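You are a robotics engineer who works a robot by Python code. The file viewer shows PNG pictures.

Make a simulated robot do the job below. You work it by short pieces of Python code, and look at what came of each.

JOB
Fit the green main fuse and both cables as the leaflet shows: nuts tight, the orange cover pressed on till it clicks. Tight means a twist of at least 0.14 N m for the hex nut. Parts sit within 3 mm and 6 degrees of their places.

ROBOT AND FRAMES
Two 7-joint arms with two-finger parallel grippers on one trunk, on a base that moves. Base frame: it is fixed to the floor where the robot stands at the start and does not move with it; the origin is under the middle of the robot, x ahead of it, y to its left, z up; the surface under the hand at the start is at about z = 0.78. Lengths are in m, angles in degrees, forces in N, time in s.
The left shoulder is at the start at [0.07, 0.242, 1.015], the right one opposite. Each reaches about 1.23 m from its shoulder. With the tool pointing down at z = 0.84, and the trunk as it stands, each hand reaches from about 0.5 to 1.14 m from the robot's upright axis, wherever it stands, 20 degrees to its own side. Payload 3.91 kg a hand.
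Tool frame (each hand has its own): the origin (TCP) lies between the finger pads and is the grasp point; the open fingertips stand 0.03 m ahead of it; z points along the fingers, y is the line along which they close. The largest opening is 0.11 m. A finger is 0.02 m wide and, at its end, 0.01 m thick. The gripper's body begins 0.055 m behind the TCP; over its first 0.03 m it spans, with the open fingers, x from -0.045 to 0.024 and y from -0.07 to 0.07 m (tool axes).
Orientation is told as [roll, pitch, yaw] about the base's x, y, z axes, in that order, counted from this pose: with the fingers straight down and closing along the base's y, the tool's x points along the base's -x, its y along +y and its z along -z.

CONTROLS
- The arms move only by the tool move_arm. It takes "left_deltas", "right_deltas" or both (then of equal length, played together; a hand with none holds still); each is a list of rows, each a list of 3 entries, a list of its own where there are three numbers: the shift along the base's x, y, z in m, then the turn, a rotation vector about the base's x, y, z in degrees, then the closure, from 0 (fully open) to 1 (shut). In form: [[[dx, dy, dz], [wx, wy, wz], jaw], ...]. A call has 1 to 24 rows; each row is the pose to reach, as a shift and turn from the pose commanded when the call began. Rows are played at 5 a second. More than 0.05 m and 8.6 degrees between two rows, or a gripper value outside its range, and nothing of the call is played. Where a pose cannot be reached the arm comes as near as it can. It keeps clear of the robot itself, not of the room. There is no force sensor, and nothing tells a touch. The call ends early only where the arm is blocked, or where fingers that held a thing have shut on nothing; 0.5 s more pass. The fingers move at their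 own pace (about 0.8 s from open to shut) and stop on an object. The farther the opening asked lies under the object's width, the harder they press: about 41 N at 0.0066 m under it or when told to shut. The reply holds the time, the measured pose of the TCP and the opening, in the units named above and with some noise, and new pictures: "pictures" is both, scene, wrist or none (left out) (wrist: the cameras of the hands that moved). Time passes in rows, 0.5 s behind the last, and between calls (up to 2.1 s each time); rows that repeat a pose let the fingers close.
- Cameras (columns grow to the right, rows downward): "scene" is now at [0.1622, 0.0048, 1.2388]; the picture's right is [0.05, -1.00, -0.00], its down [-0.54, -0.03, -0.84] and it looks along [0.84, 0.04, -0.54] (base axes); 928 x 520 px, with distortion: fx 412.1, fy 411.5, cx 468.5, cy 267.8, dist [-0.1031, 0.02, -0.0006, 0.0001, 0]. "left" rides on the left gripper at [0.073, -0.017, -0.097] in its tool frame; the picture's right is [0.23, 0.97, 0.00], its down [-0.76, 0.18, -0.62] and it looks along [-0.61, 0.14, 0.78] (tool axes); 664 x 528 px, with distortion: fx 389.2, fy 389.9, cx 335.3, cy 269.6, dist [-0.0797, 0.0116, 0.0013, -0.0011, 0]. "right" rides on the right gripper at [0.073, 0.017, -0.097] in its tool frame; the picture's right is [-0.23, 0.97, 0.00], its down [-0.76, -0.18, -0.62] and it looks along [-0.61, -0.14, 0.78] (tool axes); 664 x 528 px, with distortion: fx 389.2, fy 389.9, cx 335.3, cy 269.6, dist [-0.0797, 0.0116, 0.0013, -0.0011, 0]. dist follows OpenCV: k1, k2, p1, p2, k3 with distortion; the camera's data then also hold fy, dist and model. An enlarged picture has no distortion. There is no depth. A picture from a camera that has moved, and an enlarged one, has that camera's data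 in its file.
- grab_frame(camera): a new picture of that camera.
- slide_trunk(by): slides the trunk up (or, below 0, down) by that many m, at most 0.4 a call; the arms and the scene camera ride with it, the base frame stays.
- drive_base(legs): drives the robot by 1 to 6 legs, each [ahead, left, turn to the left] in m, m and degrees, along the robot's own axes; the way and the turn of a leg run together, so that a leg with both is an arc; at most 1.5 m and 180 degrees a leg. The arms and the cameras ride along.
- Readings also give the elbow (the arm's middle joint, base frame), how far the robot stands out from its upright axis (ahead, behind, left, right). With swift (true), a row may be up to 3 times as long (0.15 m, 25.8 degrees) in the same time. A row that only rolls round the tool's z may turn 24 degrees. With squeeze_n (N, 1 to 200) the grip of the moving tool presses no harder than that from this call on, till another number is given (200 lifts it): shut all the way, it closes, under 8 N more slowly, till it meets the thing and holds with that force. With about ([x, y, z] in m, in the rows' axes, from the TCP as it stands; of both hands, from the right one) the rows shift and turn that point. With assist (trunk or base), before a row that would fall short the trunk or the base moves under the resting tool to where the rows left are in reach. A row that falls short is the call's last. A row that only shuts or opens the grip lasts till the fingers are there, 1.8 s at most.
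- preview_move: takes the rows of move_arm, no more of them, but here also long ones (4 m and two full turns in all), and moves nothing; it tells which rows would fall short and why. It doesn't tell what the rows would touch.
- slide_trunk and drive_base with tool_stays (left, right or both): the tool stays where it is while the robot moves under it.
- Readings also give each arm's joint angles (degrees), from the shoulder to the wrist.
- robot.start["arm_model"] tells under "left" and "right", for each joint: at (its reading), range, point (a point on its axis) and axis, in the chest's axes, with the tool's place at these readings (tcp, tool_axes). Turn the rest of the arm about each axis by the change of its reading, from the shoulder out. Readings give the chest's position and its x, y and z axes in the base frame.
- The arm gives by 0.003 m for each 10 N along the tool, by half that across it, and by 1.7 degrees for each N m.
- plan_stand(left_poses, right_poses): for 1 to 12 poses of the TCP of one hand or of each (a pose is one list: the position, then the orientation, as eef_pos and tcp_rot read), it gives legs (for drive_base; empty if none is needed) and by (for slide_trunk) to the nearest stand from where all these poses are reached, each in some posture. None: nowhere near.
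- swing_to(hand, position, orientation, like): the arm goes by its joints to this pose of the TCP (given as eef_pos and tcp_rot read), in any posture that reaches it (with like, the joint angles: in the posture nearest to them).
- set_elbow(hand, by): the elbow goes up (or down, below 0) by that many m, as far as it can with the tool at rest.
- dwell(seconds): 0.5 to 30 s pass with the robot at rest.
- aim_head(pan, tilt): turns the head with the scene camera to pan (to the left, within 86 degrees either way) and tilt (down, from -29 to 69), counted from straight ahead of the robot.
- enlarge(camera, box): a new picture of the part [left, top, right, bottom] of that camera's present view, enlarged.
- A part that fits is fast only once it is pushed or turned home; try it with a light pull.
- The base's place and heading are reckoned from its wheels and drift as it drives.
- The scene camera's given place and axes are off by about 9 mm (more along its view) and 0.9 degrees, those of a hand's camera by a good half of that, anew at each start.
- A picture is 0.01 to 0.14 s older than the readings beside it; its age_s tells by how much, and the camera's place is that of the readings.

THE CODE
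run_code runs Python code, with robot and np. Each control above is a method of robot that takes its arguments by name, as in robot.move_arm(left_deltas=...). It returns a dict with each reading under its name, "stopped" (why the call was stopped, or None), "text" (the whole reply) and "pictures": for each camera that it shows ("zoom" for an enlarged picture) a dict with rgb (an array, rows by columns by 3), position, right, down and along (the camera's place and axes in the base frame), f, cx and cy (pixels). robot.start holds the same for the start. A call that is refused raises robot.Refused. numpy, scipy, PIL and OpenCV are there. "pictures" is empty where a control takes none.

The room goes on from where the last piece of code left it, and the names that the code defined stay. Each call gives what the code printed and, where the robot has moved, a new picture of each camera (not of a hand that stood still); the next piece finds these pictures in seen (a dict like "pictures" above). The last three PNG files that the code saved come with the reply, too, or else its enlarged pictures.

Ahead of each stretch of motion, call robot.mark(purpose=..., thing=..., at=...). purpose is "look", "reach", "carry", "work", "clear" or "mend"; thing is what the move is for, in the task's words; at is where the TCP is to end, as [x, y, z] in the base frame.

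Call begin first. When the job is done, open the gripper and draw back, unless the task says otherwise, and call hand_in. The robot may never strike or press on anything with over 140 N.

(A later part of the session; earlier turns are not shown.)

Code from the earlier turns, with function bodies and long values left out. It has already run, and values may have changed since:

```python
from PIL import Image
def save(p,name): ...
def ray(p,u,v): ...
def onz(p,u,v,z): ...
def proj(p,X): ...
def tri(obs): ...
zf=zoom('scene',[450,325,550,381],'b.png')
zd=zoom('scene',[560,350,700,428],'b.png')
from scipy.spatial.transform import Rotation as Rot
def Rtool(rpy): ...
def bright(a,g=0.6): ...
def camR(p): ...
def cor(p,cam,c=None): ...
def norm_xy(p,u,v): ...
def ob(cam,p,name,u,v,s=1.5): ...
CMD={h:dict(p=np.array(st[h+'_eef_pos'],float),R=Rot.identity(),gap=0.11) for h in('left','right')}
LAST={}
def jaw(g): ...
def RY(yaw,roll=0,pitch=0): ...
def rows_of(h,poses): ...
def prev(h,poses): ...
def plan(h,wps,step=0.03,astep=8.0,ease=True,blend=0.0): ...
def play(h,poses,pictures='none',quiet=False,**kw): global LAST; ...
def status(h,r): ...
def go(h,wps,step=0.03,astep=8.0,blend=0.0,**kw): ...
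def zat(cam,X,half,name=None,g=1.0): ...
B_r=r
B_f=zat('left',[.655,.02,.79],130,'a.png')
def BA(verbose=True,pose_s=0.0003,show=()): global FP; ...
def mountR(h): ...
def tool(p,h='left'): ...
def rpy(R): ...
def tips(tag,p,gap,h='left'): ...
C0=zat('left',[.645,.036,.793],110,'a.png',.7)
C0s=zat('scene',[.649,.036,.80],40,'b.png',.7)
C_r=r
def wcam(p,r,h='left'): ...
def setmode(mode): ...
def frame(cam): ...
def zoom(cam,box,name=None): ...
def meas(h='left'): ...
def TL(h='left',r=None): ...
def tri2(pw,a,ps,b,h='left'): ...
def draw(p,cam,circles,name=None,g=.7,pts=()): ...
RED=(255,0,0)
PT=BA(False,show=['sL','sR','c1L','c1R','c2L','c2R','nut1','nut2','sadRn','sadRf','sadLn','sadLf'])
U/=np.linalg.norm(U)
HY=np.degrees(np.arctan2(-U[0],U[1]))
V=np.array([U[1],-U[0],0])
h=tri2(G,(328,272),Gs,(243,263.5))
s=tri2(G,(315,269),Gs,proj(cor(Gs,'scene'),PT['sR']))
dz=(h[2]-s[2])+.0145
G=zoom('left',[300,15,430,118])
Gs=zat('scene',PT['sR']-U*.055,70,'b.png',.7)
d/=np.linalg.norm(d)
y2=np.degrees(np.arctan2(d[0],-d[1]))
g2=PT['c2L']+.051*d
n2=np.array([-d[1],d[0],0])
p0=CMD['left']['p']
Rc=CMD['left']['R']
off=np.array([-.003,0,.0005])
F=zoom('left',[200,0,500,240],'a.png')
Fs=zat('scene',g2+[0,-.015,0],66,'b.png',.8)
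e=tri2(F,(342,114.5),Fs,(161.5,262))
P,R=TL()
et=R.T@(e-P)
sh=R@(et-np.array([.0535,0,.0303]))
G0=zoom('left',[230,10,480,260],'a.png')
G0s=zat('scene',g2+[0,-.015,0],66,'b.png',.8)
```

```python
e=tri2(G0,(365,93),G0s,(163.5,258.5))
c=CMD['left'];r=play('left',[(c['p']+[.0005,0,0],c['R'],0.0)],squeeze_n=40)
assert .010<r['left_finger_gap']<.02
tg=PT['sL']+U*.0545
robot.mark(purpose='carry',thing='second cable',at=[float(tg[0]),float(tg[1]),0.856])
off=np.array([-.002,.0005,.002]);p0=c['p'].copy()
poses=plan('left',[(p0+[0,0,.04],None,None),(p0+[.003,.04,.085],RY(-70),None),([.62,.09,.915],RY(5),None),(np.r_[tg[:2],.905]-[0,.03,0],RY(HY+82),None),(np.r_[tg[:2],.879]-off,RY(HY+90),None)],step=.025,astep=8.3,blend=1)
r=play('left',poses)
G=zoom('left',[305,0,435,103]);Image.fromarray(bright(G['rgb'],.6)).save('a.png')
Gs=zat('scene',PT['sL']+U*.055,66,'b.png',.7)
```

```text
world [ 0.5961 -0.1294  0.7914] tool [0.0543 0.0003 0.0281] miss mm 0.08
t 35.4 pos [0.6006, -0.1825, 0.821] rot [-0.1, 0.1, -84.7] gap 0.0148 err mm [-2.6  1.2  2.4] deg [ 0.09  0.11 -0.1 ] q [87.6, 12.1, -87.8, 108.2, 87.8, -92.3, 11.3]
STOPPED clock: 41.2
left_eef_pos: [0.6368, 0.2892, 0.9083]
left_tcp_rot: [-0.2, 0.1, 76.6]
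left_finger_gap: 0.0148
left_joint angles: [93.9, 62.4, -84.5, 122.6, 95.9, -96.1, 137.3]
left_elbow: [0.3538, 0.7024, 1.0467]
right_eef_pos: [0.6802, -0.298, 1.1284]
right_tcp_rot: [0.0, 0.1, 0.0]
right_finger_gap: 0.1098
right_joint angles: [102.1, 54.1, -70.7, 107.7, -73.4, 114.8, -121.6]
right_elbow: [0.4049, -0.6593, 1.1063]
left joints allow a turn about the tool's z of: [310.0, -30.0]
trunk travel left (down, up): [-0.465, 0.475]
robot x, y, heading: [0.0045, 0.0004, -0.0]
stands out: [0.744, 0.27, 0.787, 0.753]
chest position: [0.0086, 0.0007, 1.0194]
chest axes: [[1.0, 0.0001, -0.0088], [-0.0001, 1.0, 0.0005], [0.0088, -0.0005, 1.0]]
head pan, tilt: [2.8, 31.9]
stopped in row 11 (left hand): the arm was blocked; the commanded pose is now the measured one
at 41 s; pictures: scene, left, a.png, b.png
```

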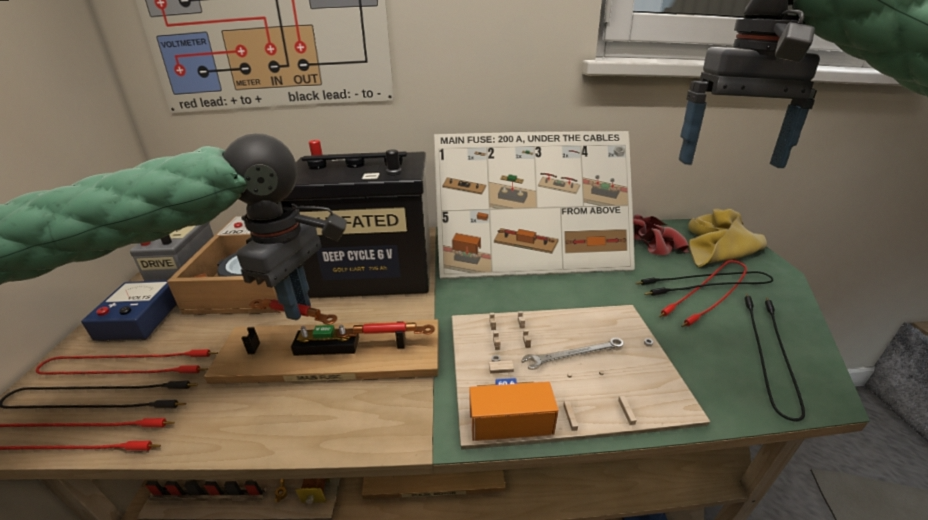

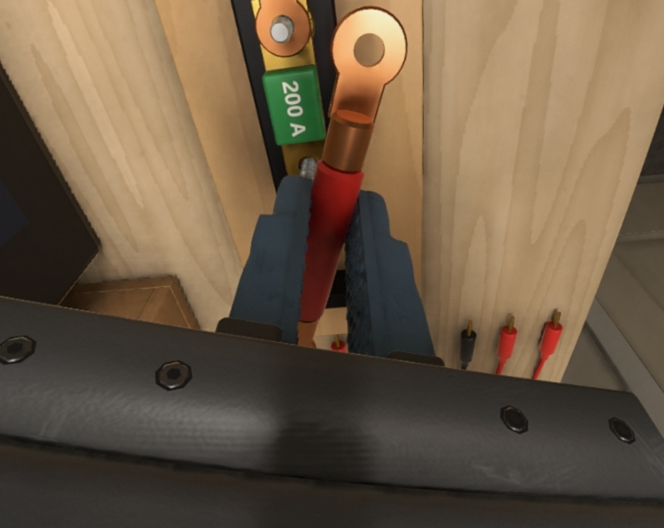

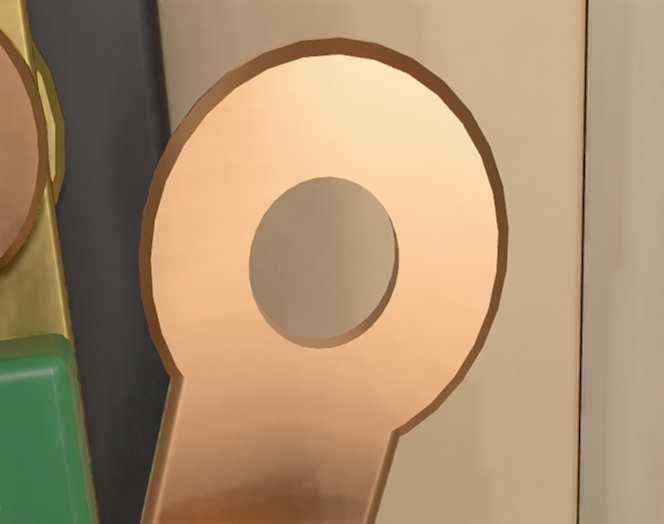

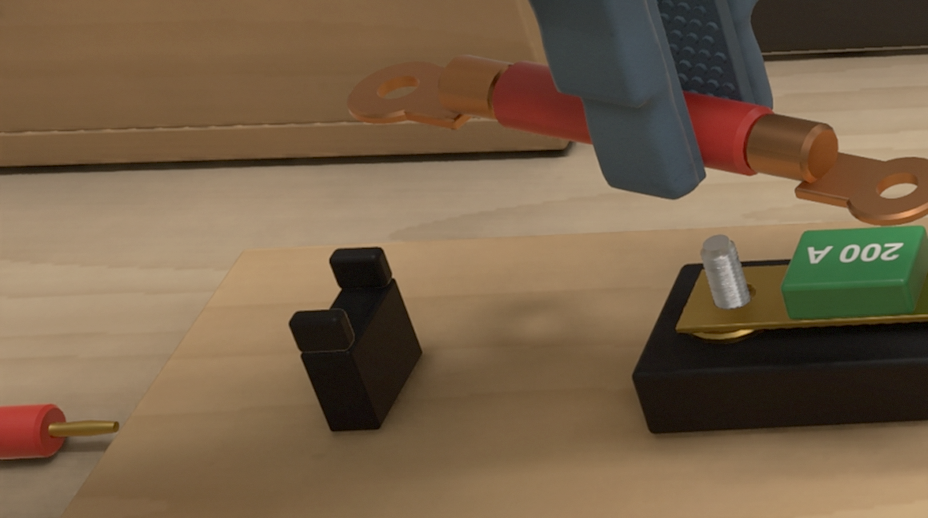

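```python
robot.mark(purpose='look',thing='what blocked the left arm',at=list(map(float,CMD['left']['p'])))
r=robot.aim_head(pan=62,tilt=30);LAST=r
print(r['text']);W=r['pictures']['scene']
```

```text
clock: 42.9
left_eef_pos: [0.6366, 0.2891, 0.9085]
left_tcp_rot: [-0.2, 0.1, 76.5]
left_finger_gap: 0.0148
left_joint angles: [93.9, 62.3, -84.5, 122.6, 95.9, -96.1, 137.2]
left_elbow: [0.3538, 0.7024, 1.0467]
right_eef_pos: [0.68, -0.298, 1.1286]
right_tcp_rot: [0.0, 0.1, 0.0]
right_finger_gap: 0.1098
right_joint angles: [102.1, 54.1, -70.7, 107.7, -73.4, 114.8, -121.6]
right_elbow: [0.4049, -0.6593, 1.1063]
trunk travel left (down, up): [-0.465, 0.475]
robot x, y, heading: [0.0045, 0.0004, -0.0]
stands out: [0.744, 0.27, 0.787, 0.753]
chest position: [0.0084, 0.0008, 1.0194]
chest axes: [[1.0, 0.0, -0.0087], [0.0, 1.0, 0.0004], [0.0087, -0.0004, 1.0]]
head pan, tilt: [61.9, 30.0]
at 43 s; pictures: scene
```

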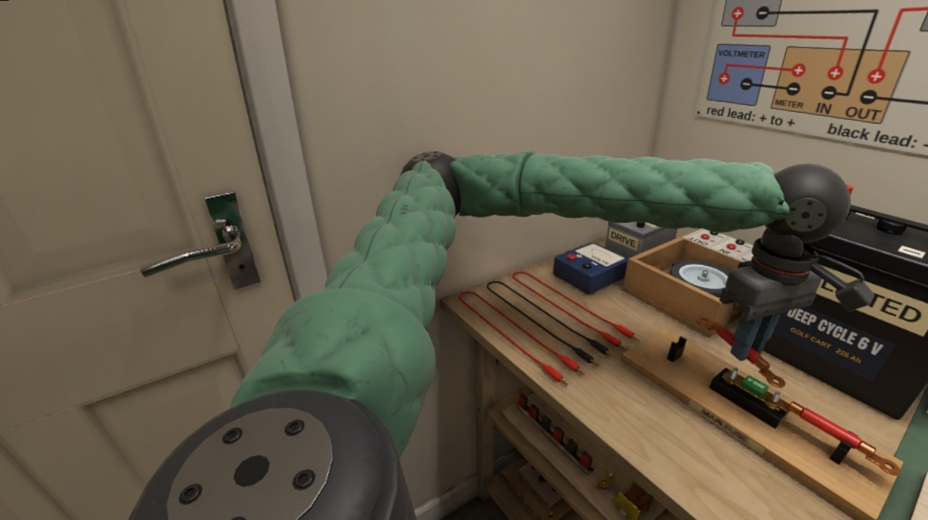

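```python
q=cor(W,'scene')
print('table corner',onz(q,440,297,.78),'edge',onz(q,553,260,.78),'skirting',onz(q,470,500,0.0))
print('elbow px',proj(q,LAST['left_elbow']))
for nm,u,v in(('frame',320,260),('handle root',237,240),('handle tip',143,272)):
    o,d=ray(q,u,v);print(nm,[o+d*(y-o[1])/d[1] for y in(.70,.76)])
r=robot.aim_head(pan=-70,tilt=30);LAST=r;W2=r['pictures']['scene']
```

```text
table corner [0.3865 0.7687 0.78  ] edge [0.6917 0.7841 0.78  ] skirting [0.4377 0.7588 0.    ]
elbow px [429.6825 184.48  ]
frame [array([0.1624, 0.7   , 0.9594]), array([0.1671, 0.76  , 0.93  ])]
handle root [array([0.057 , 0.7   , 1.0193]), array([0.0511, 0.76  , 0.9959])]
handle tip [array([-0.0692,  0.7   ,  1.0027]), array([-0.0876,  0.76  ,  0.9776])]
at 45 s; pictures: scene
```

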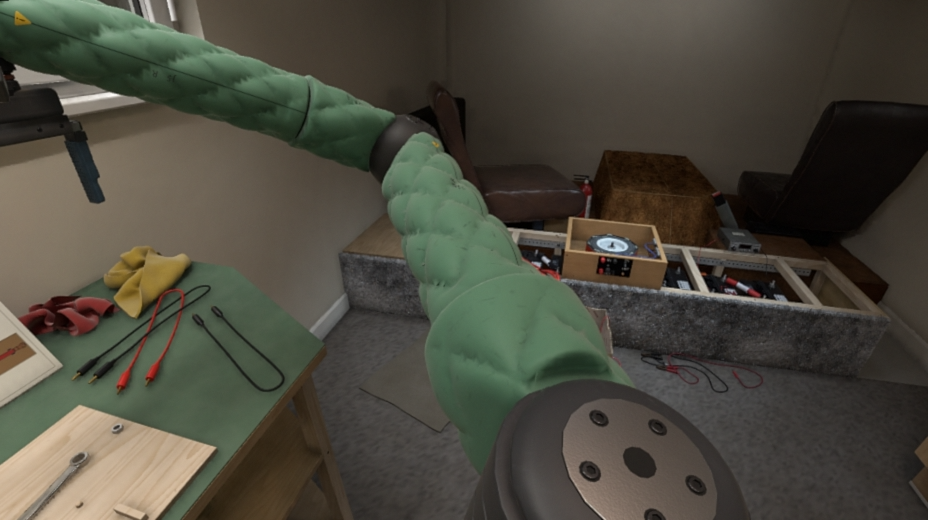

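```python
robot.mark(purpose='mend',thing='room for the left elbow beside the wall',at=list(map(float,CMD['left']['p'])))
r=robot.aim_head(pan=22,tilt=36)
r=robot.drive_base(legs=[[0,-0.16,0]],tool_stays='left');LAST=r;print(r['text'])
CMD['left'].update(p=np.array(r['left_eef_pos']),R=Rot.from_euler('xyz',r['left_tcp_rot'],degrees=True))
H1=zat('scene',PT['sL']+U*.03,62);H2=zat('scene',PT['sR']-U*.05,70);H3=zat('scene',PT['nut1'],40);H4=zat('scene',PT['nut2'],50)
ims=[draw(p,'scene',[],pts=[(PT[n],RED) for n in('sL','sR','sadLn','sadLf','sadRn','sadRf','nut1','nut2','ring')]) for p in(H1,H2,H3,H4)]
Image.fromarray(np.vstack(ims[:2])).save('a.png');Image.fromarray(np.vstack(ims[2:])).save('b.png')
```

```text
clock: 51.5
left_eef_pos: [0.6371, 0.2896, 0.9065]
left_tcp_rot: [-0.2, 0.2, 76.6]
left_finger_gap: 0.0148
left_joint angles: [92.9, 75.6, -83.5, 118.0, 94.7, -97.3, 119.1]
left_elbow: [0.2359, 0.5972, 1.0318]
right_eef_pos: [0.6795, -0.4553, 1.1301]
right_tcp_rot: [-0.1, 0.1, 0.1]
right_finger_gap: 0.1098
right_joint angles: [102.1, 54.1, -70.7, 107.6, -73.5, 114.8, -121.6]
right_elbow: [0.4058, -0.8207, 1.1062]
trunk travel left (down, up): [-0.465, 0.475]
robot x, y, heading: [-0.0004, -0.1598, -0.0]
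stands out: [0.744, 0.27, 0.844, 0.751]
chest position: [0.0072, -0.1591, 1.0193]
chest axes: [[1.0, 0.0012, -0.008], [-0.0012, 1.0, -0.0012], [0.008, 0.0013, 1.0]]
head pan, tilt: [22.1, 35.9]
at 52 s; pictures: scene, right, a.png, b.png
```

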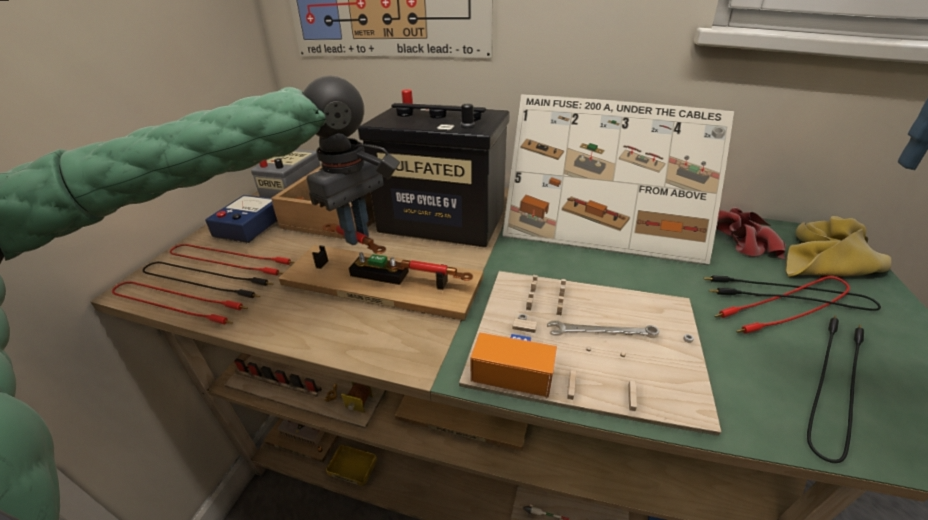

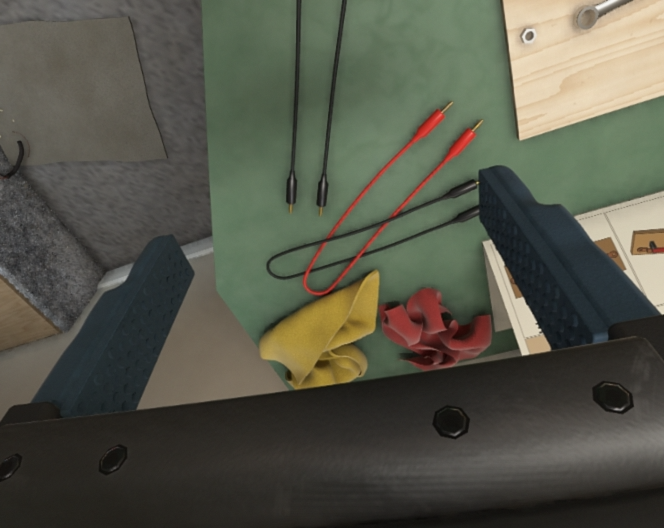

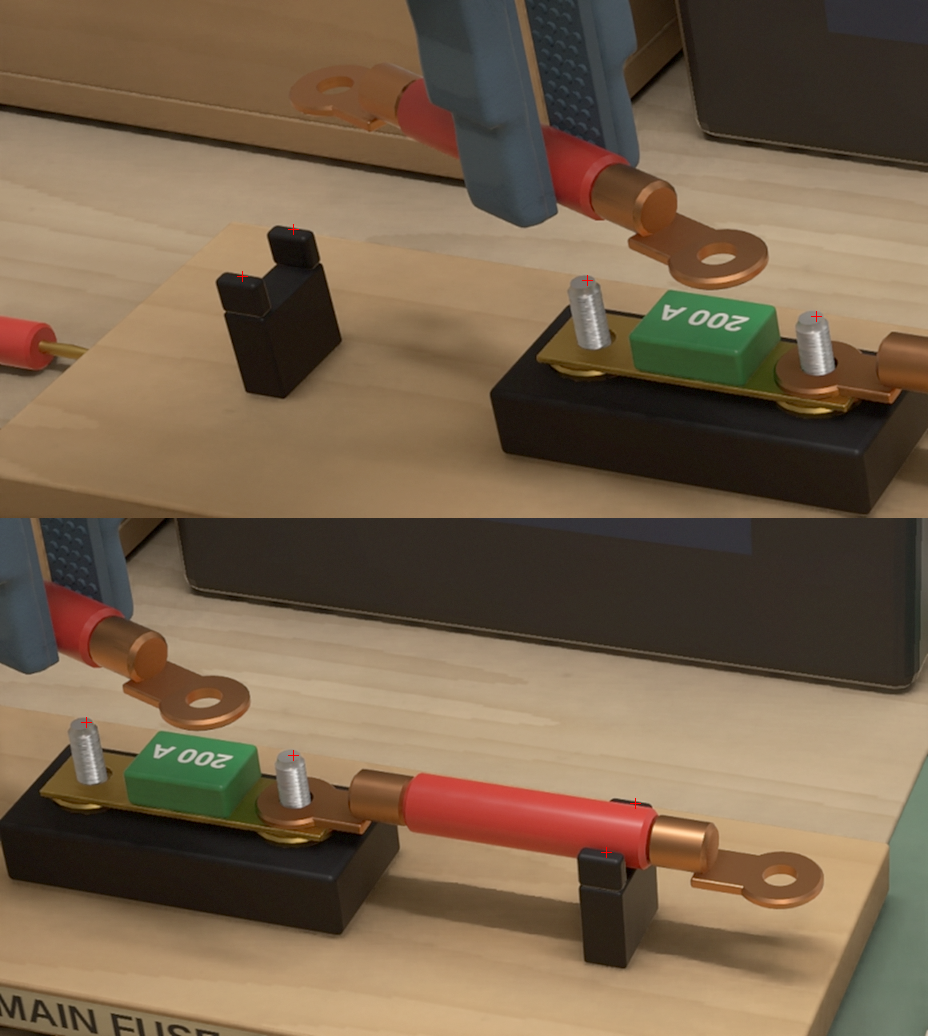

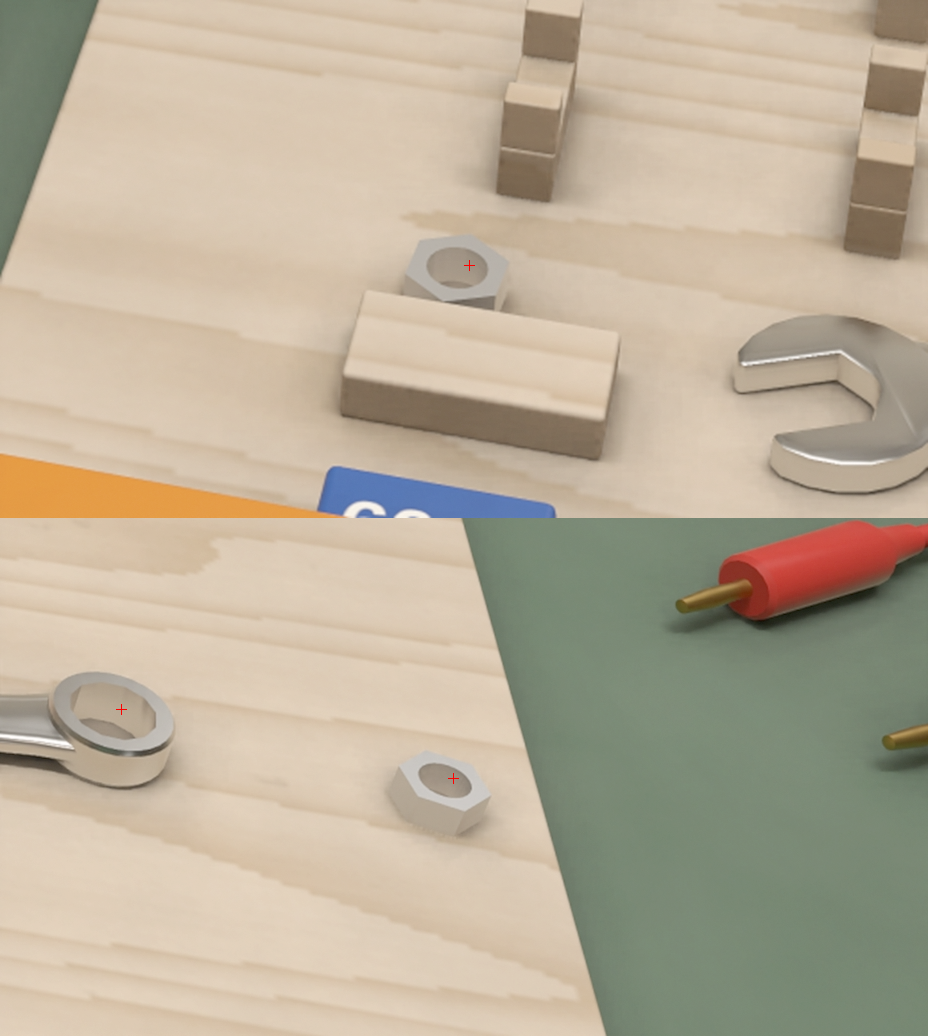

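```python
tg=PT['sL']+U*.0543+[-.001,0,0]
robot.mark(purpose='carry',thing='second cable',at=[float(tg[0]),float(tg[1]),0.856])
r=go('left',[(np.r_[tg[:2],.898]-[0,.012,0],RY(HY+87),0),(np.r_[tg[:2],.879],RY(HY+90),0)],step=.02,astep=6,blend=1)
print(r['left_elbow'],r['stands out'])
G=zoom('left',[305,0,435,103]);Image.fromarray(bright(G['rgb'],.6)).save('a.png')
Gs=zat('scene',PT['sL']+U*.05,56,'b.png',.7)
```

```text
t 53.7 pos [0.642, 0.3481, 0.8817] rot [0.0, -0.3, 96.6] gap 0.0148 err mm [ 1.1 -2.3  2.7] deg [ 0.3   0.03 -0.1 ] q [90.2, 79.0, -83.8, 114.6, 92.2, -95.7, 132.3]
[0.2094, 0.6051, 1.025] [0.744, 0.27, 0.852, 0.751]
at 54 s; pictures: scene, left, a.png, b.png
```

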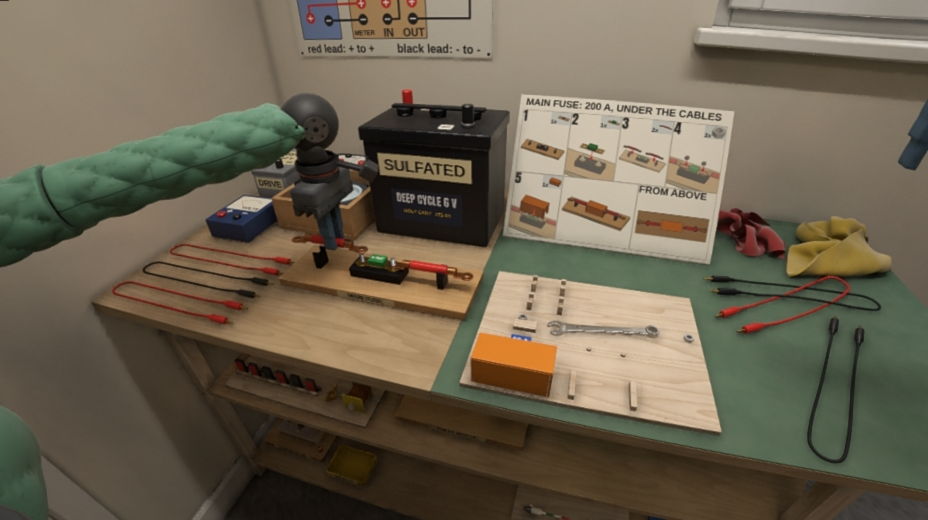

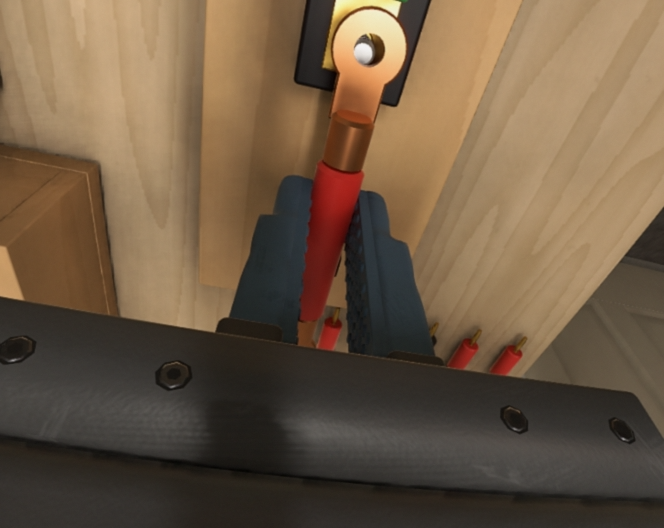

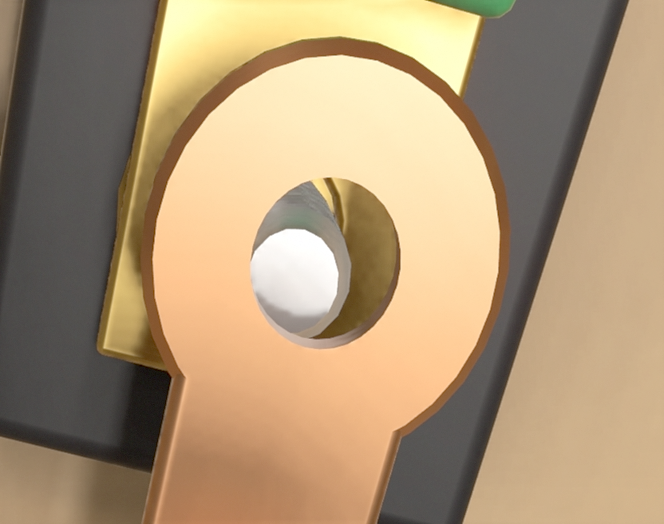

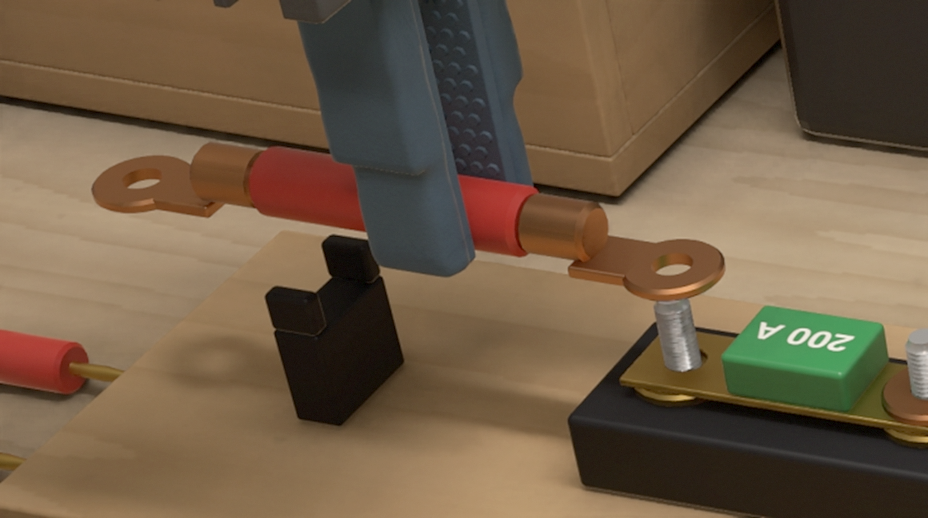

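```python
uv=proj(cor(Gs,'scene'),PT['sL'])+[-1.5,1.5];print(uv,proj(cor(Gs,'scene'),PT['sR']))
h=tri2(G,(325,264),Gs,(674,264));s=tri2(G,(294,278),Gs,uv);print(s-h)
far=onz(cor(Gs,'scene'),141,178.5,h[2]);print(far,(far-h)@V)
d=s-h;p0=CMD['left']['p'];Rc=CMD['left']['R']
sh=np.r_[d[:2]*.85,d[2]+.003+.002]
r=play('left',[(p0+sh*[1,1,.4],Rc,0),(p0+sh*[1,1,.8],Rc,0),(p0+sh,Rc,0)])
G=zoom('left',[305,0,435,103]);Image.fromarray(bright(G['rgb'],1)).save('a.png')
Gs=zat('scene',PT['sL']+U*.05,56,'b.png',.7)
```

```text
[673.4829 296.8586] [927.1622 335.0581]
world [0.6482 0.2951 0.8501] tool [ 0.0535 -0.0001  0.0313] miss mm 0.1
world [0.6487 0.2976 0.8406] tool [ 0.0512 -0.0008  0.0408] miss mm 0.38
[ 0.0005  0.0025 -0.0095]
[0.6335 0.4306 0.8501] 0.0011324691847997195
t 54.5 pos [0.6412, 0.35, 0.8765] rot [0.1, -0.3, 96.6] gap 0.0148 err mm [-0.1 -2.5  2. ] deg [ 0.29  0.13 -0.1 ] q [89.8, 79.1, -83.9, 114.6, 91.9, -95.4, 132.1]
at 55 s; pictures: scene, left, a.png, b.png
```

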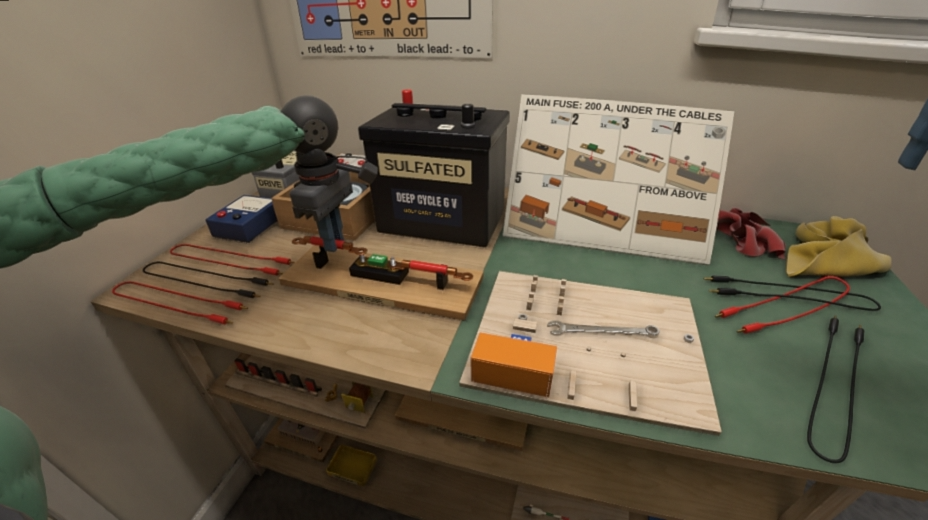

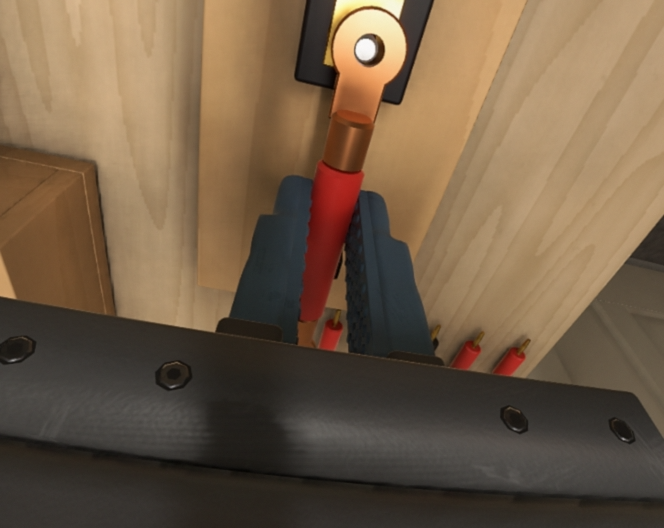

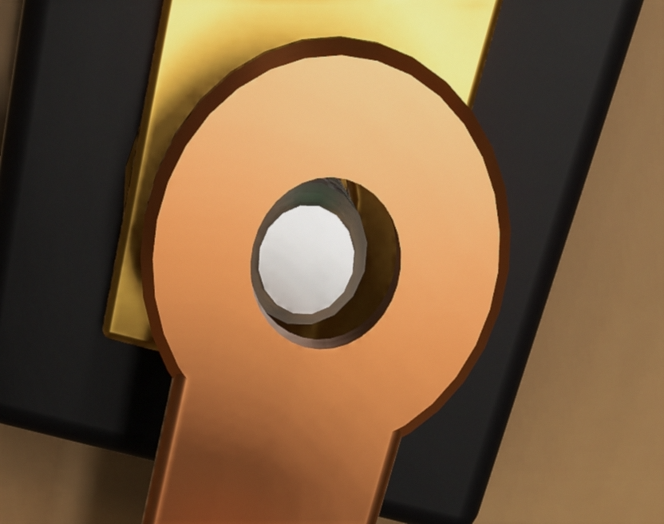

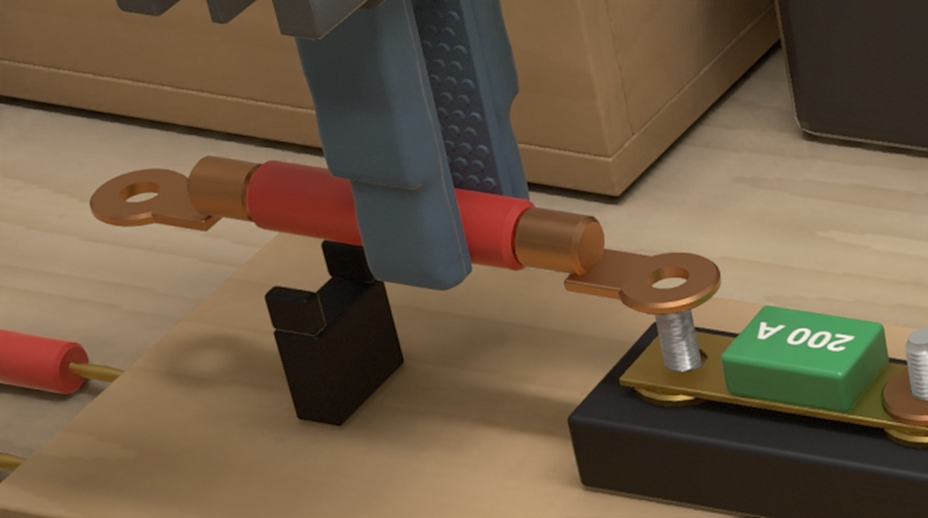

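```python
uv=proj(cor(Gs,'scene'),PT['sL'])+[-1.5,1.5]
h=tri2(G,(325,264),Gs,(670,277.5));s=tri2(G,(306.5,260.5),Gs,uv);d=s-h;print(d)
p0=CMD['left']['p'];Rc=CMD['left']['R'];xy=np.r_[d[:2]*.8,0]
r=play('left',[(p0+xy-[0,0,z],Rc,0) for z in (.001,.003,.005,.008,.012,.016,-d[2]+.0145)])
G=zoom('left',[305,0,435,103]);Image.fromarray(bright(G['rgb'],1)).save('a.png')
Gs=zat('scene',PT['sL']+U*.05,56,'b.png',.7)
Gs2=zat('scene',PT['pL']-U*.02,34,'c.png',.7)
```

```text
world [0.6476 0.2967 0.8464] tool [ 0.0539 -0.0003  0.0298] miss mm 0.39
world [0.6482 0.2974 0.8409] tool [ 0.0532 -0.001   0.0353] miss mm 0.75
[ 0.0006  0.0007 -0.0055]
t 56.2 pos [0.6411, 0.3501, 0.8573] rot [-0.1, 0.0, 96.8] gap 0.0148 err mm [-0.7 -3.   2.8] deg [ 0.01 -0.1   0.1 ] q [88.3, 79.5, -84.3, 114.7, 91.0, -93.4, 131.9]
at 56 s; pictures: scene, left, a.png, b.png, c.png
```

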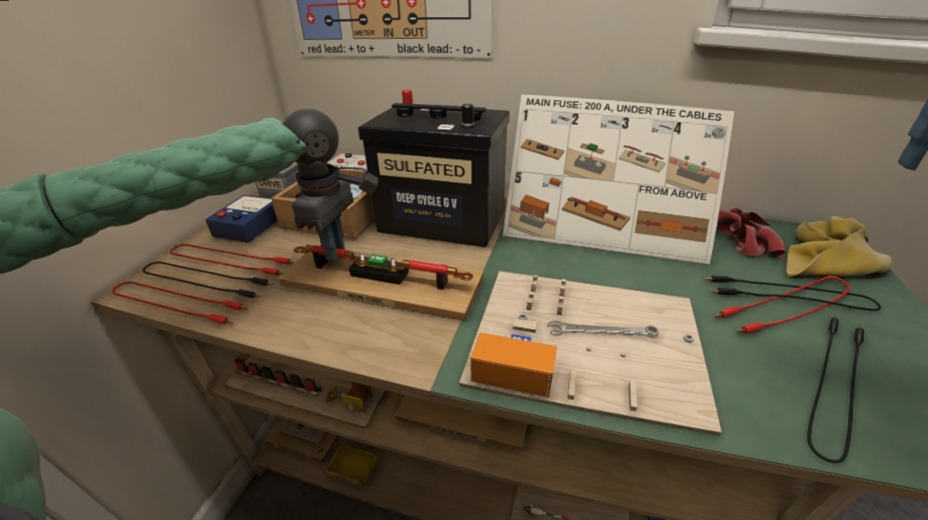

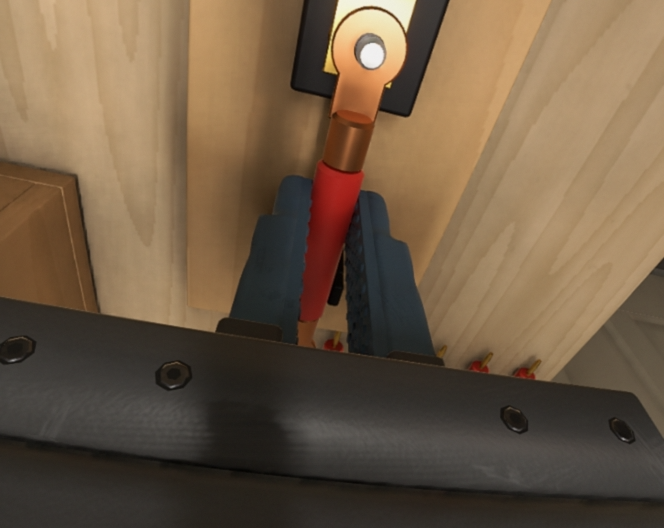

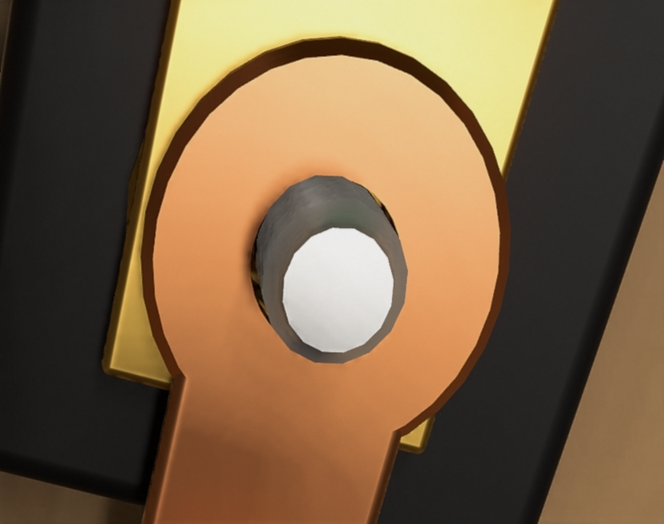

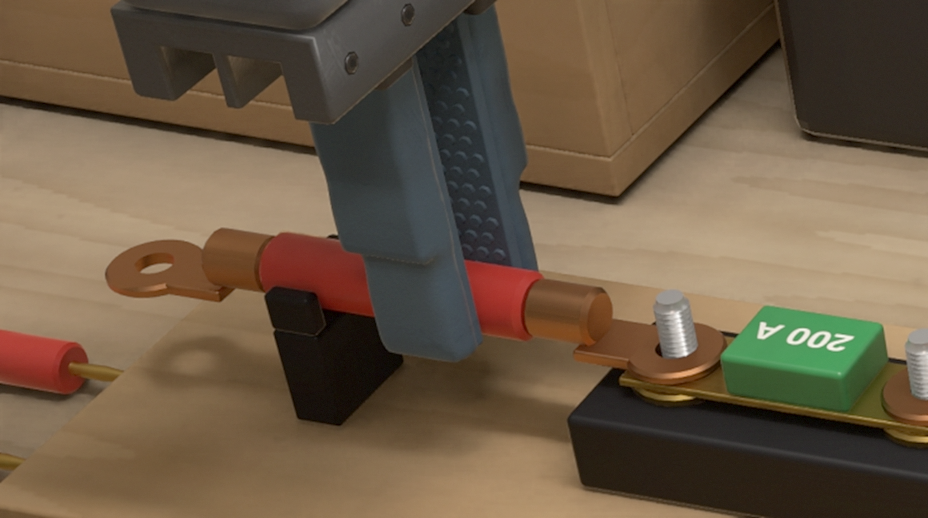

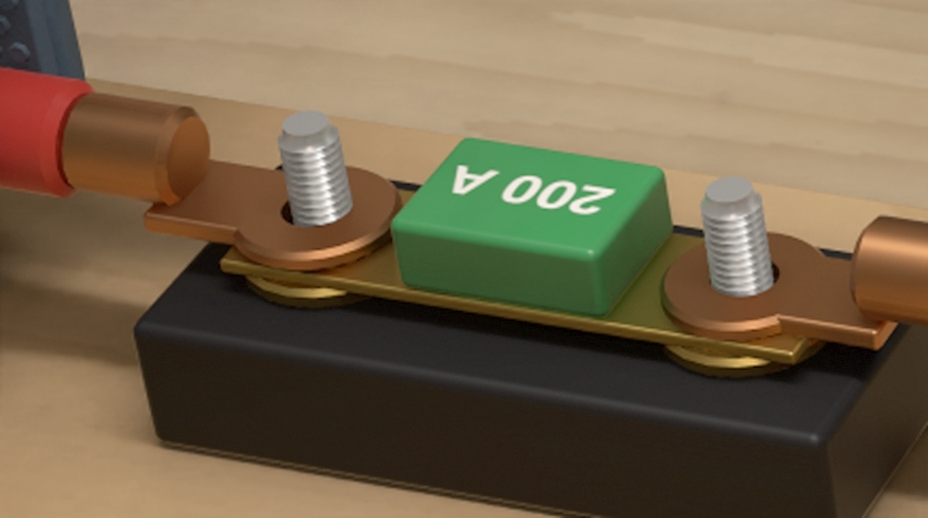

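```python
C0w=wcam(C0,C_r)
print('A apex',tri([(cor(C0w,'left'),297,269),(cor(C0s,'scene'),488,292)]),'blade',tri([(cor(C0w,'left'),369.5,48.5),(cor(C0s,'scene'),457,472)]))
print('A foot',tri([(cor(C0w,'left'),354,258),(cor(C0s,'scene'),442,306)]))
q=cor(Gs2,'scene')
for z in(.833,.834):
    sl=onz(q,305,121,.8412);sr=onz(q,729,188,.8412)
    print(z,[(np.array([(onz(q,u,v,z)-sl)@U,(onz(q,u,v,z)-sl)@V])*1000).round(1) for u,v in((391,222),(466,136),(666,165),(595,255))],(sr-sl)@U,(sr-sl)@V)
Bw=cor(wcam(B_f,B_r),'left')
c=onz(Bw,209,197.5,.7946)
for u,v in((212,153),(246,183),(241,220),(207,237),(174,210),(176,170)):
    X=onz(Bw,u,v,.7946)-c;print(round(np.linalg.norm(X)*1000,2),round(np.degrees(np.arctan2(X[1],X[0])),1))
for nm,u,v,z in(('blk',269,155,.796),('blk',74,133,.796),('post',155,338,.806),('post',193,341,.806),('postfoot',209,307,.788)):
    print(nm,(onz(Bw,u,v,z)-c)*1000)
q=cor(H3,'scene');print('nut1 now',onz(q,457,267.5,.7943),'nut2 now',onz(cor(H4,'scene'),445,780-518,.7943))
for nm,a,b in(('blk1',(269,155),(367,315)),('blk2',(74,133),(575,304))):
    print(nm,(tri([(Bw,*a),(cor(zf,'scene'),*b)])[0]-c)*1000)
N2=zoom('right',[480,0,590,87],'a.png');N2s=zat('scene',PT['nut2'],25,'b.png')
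```

```text
A apex (array([0.6399, 0.0328, 0.8034]), [np.float64(7.695778697563592e-05), np.float64(7.695778697563034e-05)]) blade (array([0.6183, 0.0358, 0.7917]), [np.float64(7.436241562684329e-05), np.float64(7.436241562688552e-05)])
A foot (array([0.6374, 0.0388, 0.803 ]), [np.float64(0.0001541015335653419), np.float64(0.0001541015335653498)])
0.833 [array([-15.2,  -7.9]), array([-15.4,  13.2]), array([-44.5,  13.7]), array([-44.5,  -7.9])] -0.0609514042857631 -5.200019880173995e-05
0.834 [array([-16.1,  -9.2]), array([-16.3,  11.8]), array([-45.2,  12.3]), array([-45.3,  -9.2])] -0.0609514042857631 -5.200019880173995e-05
8.12 -178.4
7.83 123.3
7.0 66.8
7.59 2.6
7.43 -58.2
7.39 -118.6
blk [-10.6589  10.2061   1.4   ]
blk [ -6.053  -24.7324   1.4   ]
post [25.4379 -6.1557 11.4   ]
post [24.313   1.1717 11.4   ]
postfoot [24.784   1.2587 -6.6   ]
nut1 now [ 0.6449 -0.0045  0.7943] nut2 now [ 0.6927 -0.2574  0.7943]
blk1 [-10.6998  10.2459   1.5297]
blk2 [ -5.9759 -24.7649   1.0918]
at 56 s; pictures: a.png, b.png
```

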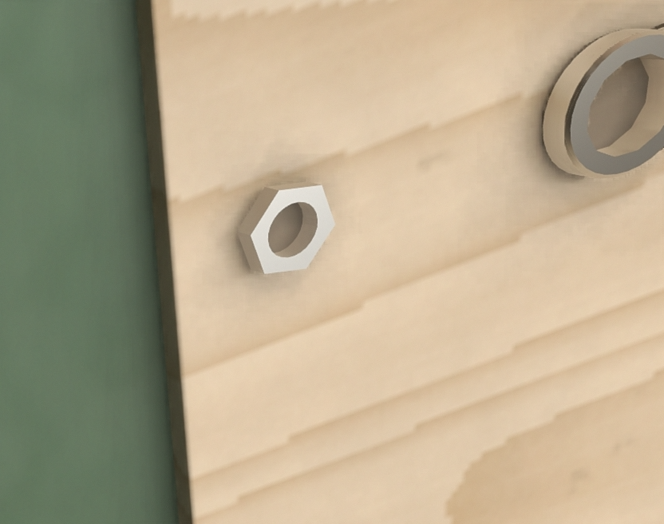

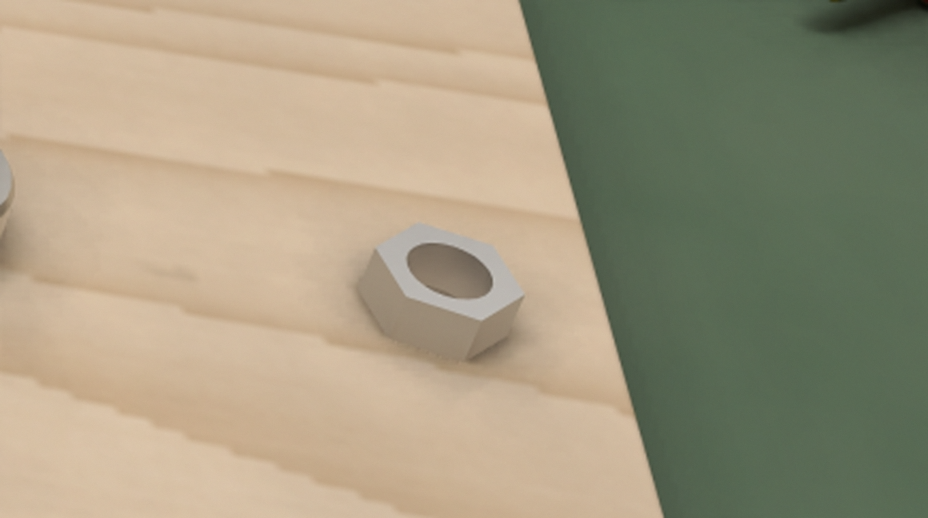

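```python
SL=np.array([.6483,.2975,.8411]);SR=SL-U*.0606
p0=CMD['left']['p'];Rc=CMD['left']['R']
r=play('left',[(p0-[0,0,.0012],Rc,0)],quiet=True)
robot.mark(purpose='clear',thing='second cable',at=list(map(float,p0+[0,0,.05])))
r=play('left',[(p0-[0,0,.0012],Rc,.028)])
n1=np.array([.6449,-.0045,.7943]);g=n1+[.005,0,0]
robot.mark(purpose='reach',thing='hex nut',at=[float(g[0]),float(g[1]),0.820])
r=go('left',[(p0+[0,0,.04],None,None),(p0+[.003,-.05,.055],RY(85),None),([g[0],g[1]+.04,.895],RY(8),None),(np.r_[g[:2],.842],RY(2),.024)],step=.028,blend=1)
F=zoom('left',[230,90,430,250],'a.png')
Fs=zat('scene',n1+[0,0,.008],40,'b.png',.8)
Fh=zat('scene',(SL+SR)/2-[0,0,.01],100,'c.png',.8)
```

```text
t 57.6 pos [0.6415, 0.3513, 0.8548] rot [0.0, 0.0, 96.8] gap 0.0277 err mm [-0.3 -1.8  1.5] deg [0.  0.  0.1] q [88.1, 79.5, -84.4, 114.7, 90.9, -93.2, 131.9]
t 62.1 pos [0.6469, -0.0061, 0.8425] rot [-0.1, 0.1, 1.9] gap 0.0248 err mm [-3.  -1.6  0.5] deg [-0.1  0.1 -0.1] q [87.7, 48.1, -85.2, 121.3, 90.0, -93.2, 74.9]
at 62 s; pictures: scene, left, a.png, b.png, c.png
```

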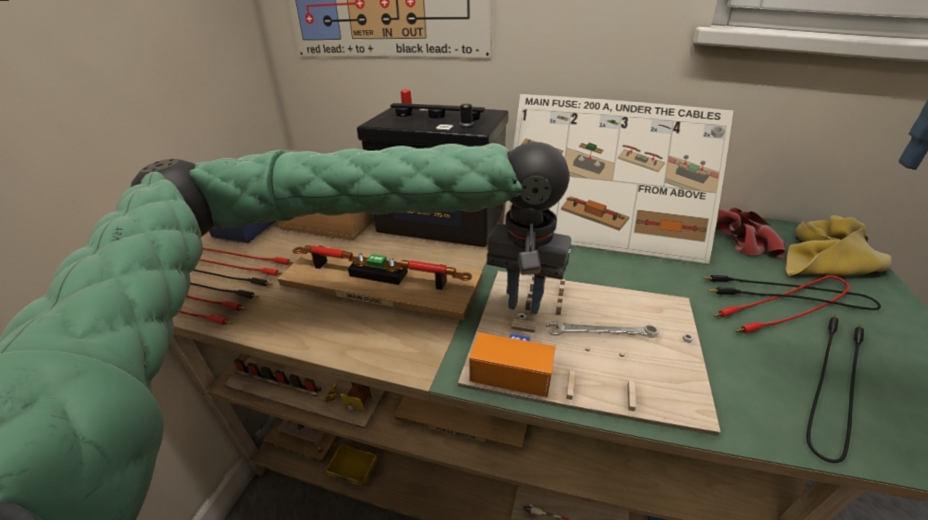

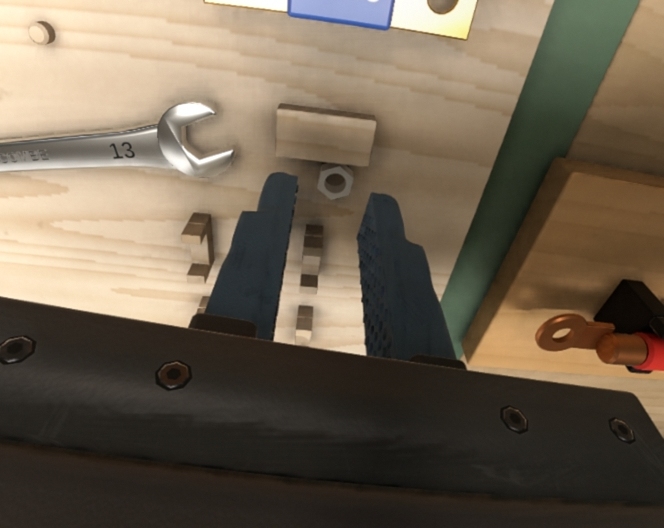

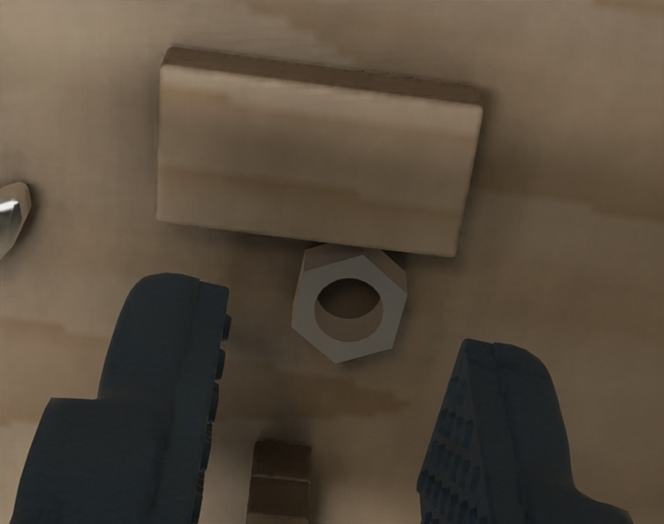

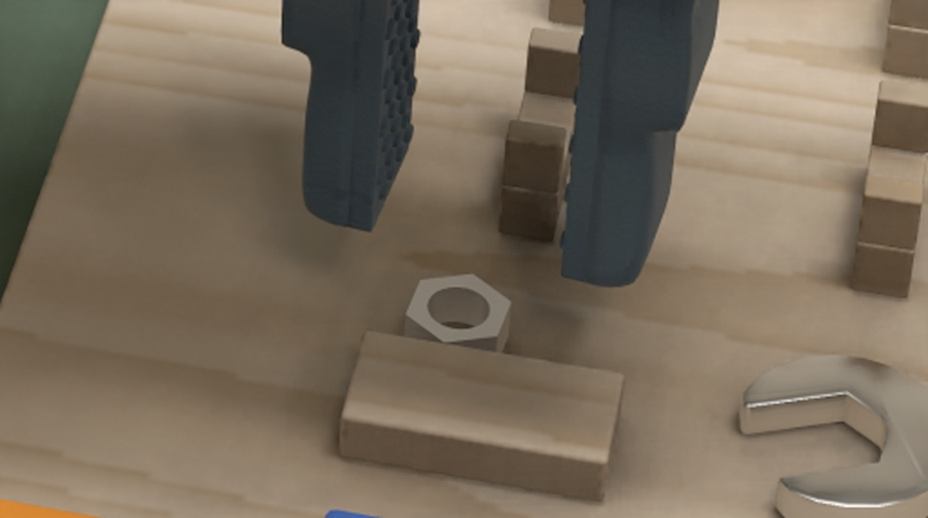

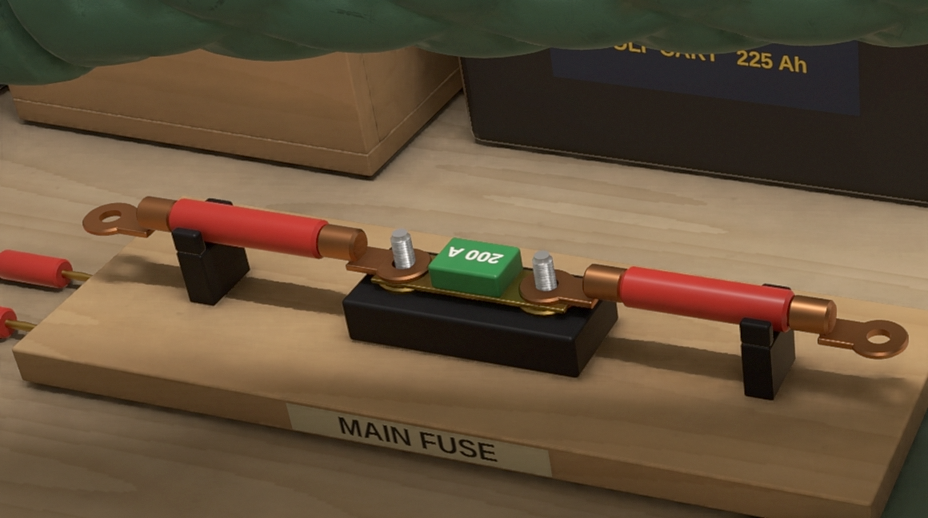

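```python
n=tri2(F,(349,310.5),Fs,(458.5,308));a=tri2(F,(228.5,286),Fs,(562,277));b=tri2(F,(465,338.5),Fs,(371,232))
b1=tri2(F,(456,257),Fs,(366,333));b2=tri2(F,(157,220),Fs,(624,374))
P,R=TL();corr=np.array([.0097,0,.03])-R.T@((a+b)/2-P);print('corr',corr)
nt=R.T@(n-P)+corr;print('nut tool',nt)
q=cor(F,'left')
print([round(np.degrees(np.arctan2(*(onz(q,u,v,n[2])-onz(q,349,310.5,n[2]))[[1,0]]))%60,1) for u,v in((363,254),(407,293),(392,348),(337,364),(292,327),(303,271))])
```

```text
world [ 0.6461 -0.0041  0.793 ] tool [0.0006 0.0021 0.0495] miss mm 0.03
world [ 0.6384 -0.0199  0.8105] tool [ 0.0089 -0.0134  0.032 ] miss mm 0.09
world [0.6378 0.007  0.8103] tool [0.0086 0.0135 0.0322] miss mm 0.43
world [0.6354 0.0062 0.7941] tool [0.011  0.0128 0.0484] miss mm 0.59
world [ 0.6398 -0.0294  0.7949] tool [ 0.0078 -0.023   0.0477] miss mm 0.21
corr [ 0.001  -0.     -0.0021]
nut tool [0.0016 0.0021 0.0474]
[np.float64(2.2), np.float64(3.2), np.float64(1.5), np.float64(3.4), np.float64(2.5), np.float64(2.0)]
at 62 s; pictures: none, as the robot has not moved
```

```python
sh=R@(np.array([.0012,.0021,.0477])-np.array([.0046,0,.026]));print(sh)
p0=CMD['left']['p']
r=go('left',[(p0+sh*[1,1,.4],RY(2.5),.02),(p0+sh,None,.02)],step=.008)
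F=zoom('left',[260,140,410,260],'a.png')
Fs=zat('scene',n1+[0,0,.002],32,'b.png',.8)
```

```text
[ 0.0033  0.0022 -0.0217]
t 63.5 pos [0.6519, -0.003, 0.8221] rot [0.1, -0.2, 2.5] gap 0.0189 err mm [-1.3 -0.7  1.8] deg [ 0.11 -0.2   0.  ] q [86.2, 48.3, -86.4, 120.9, 87.5, -91.8, 74.7]
at 64 s; pictures: scene, left, a.png, b.png
```

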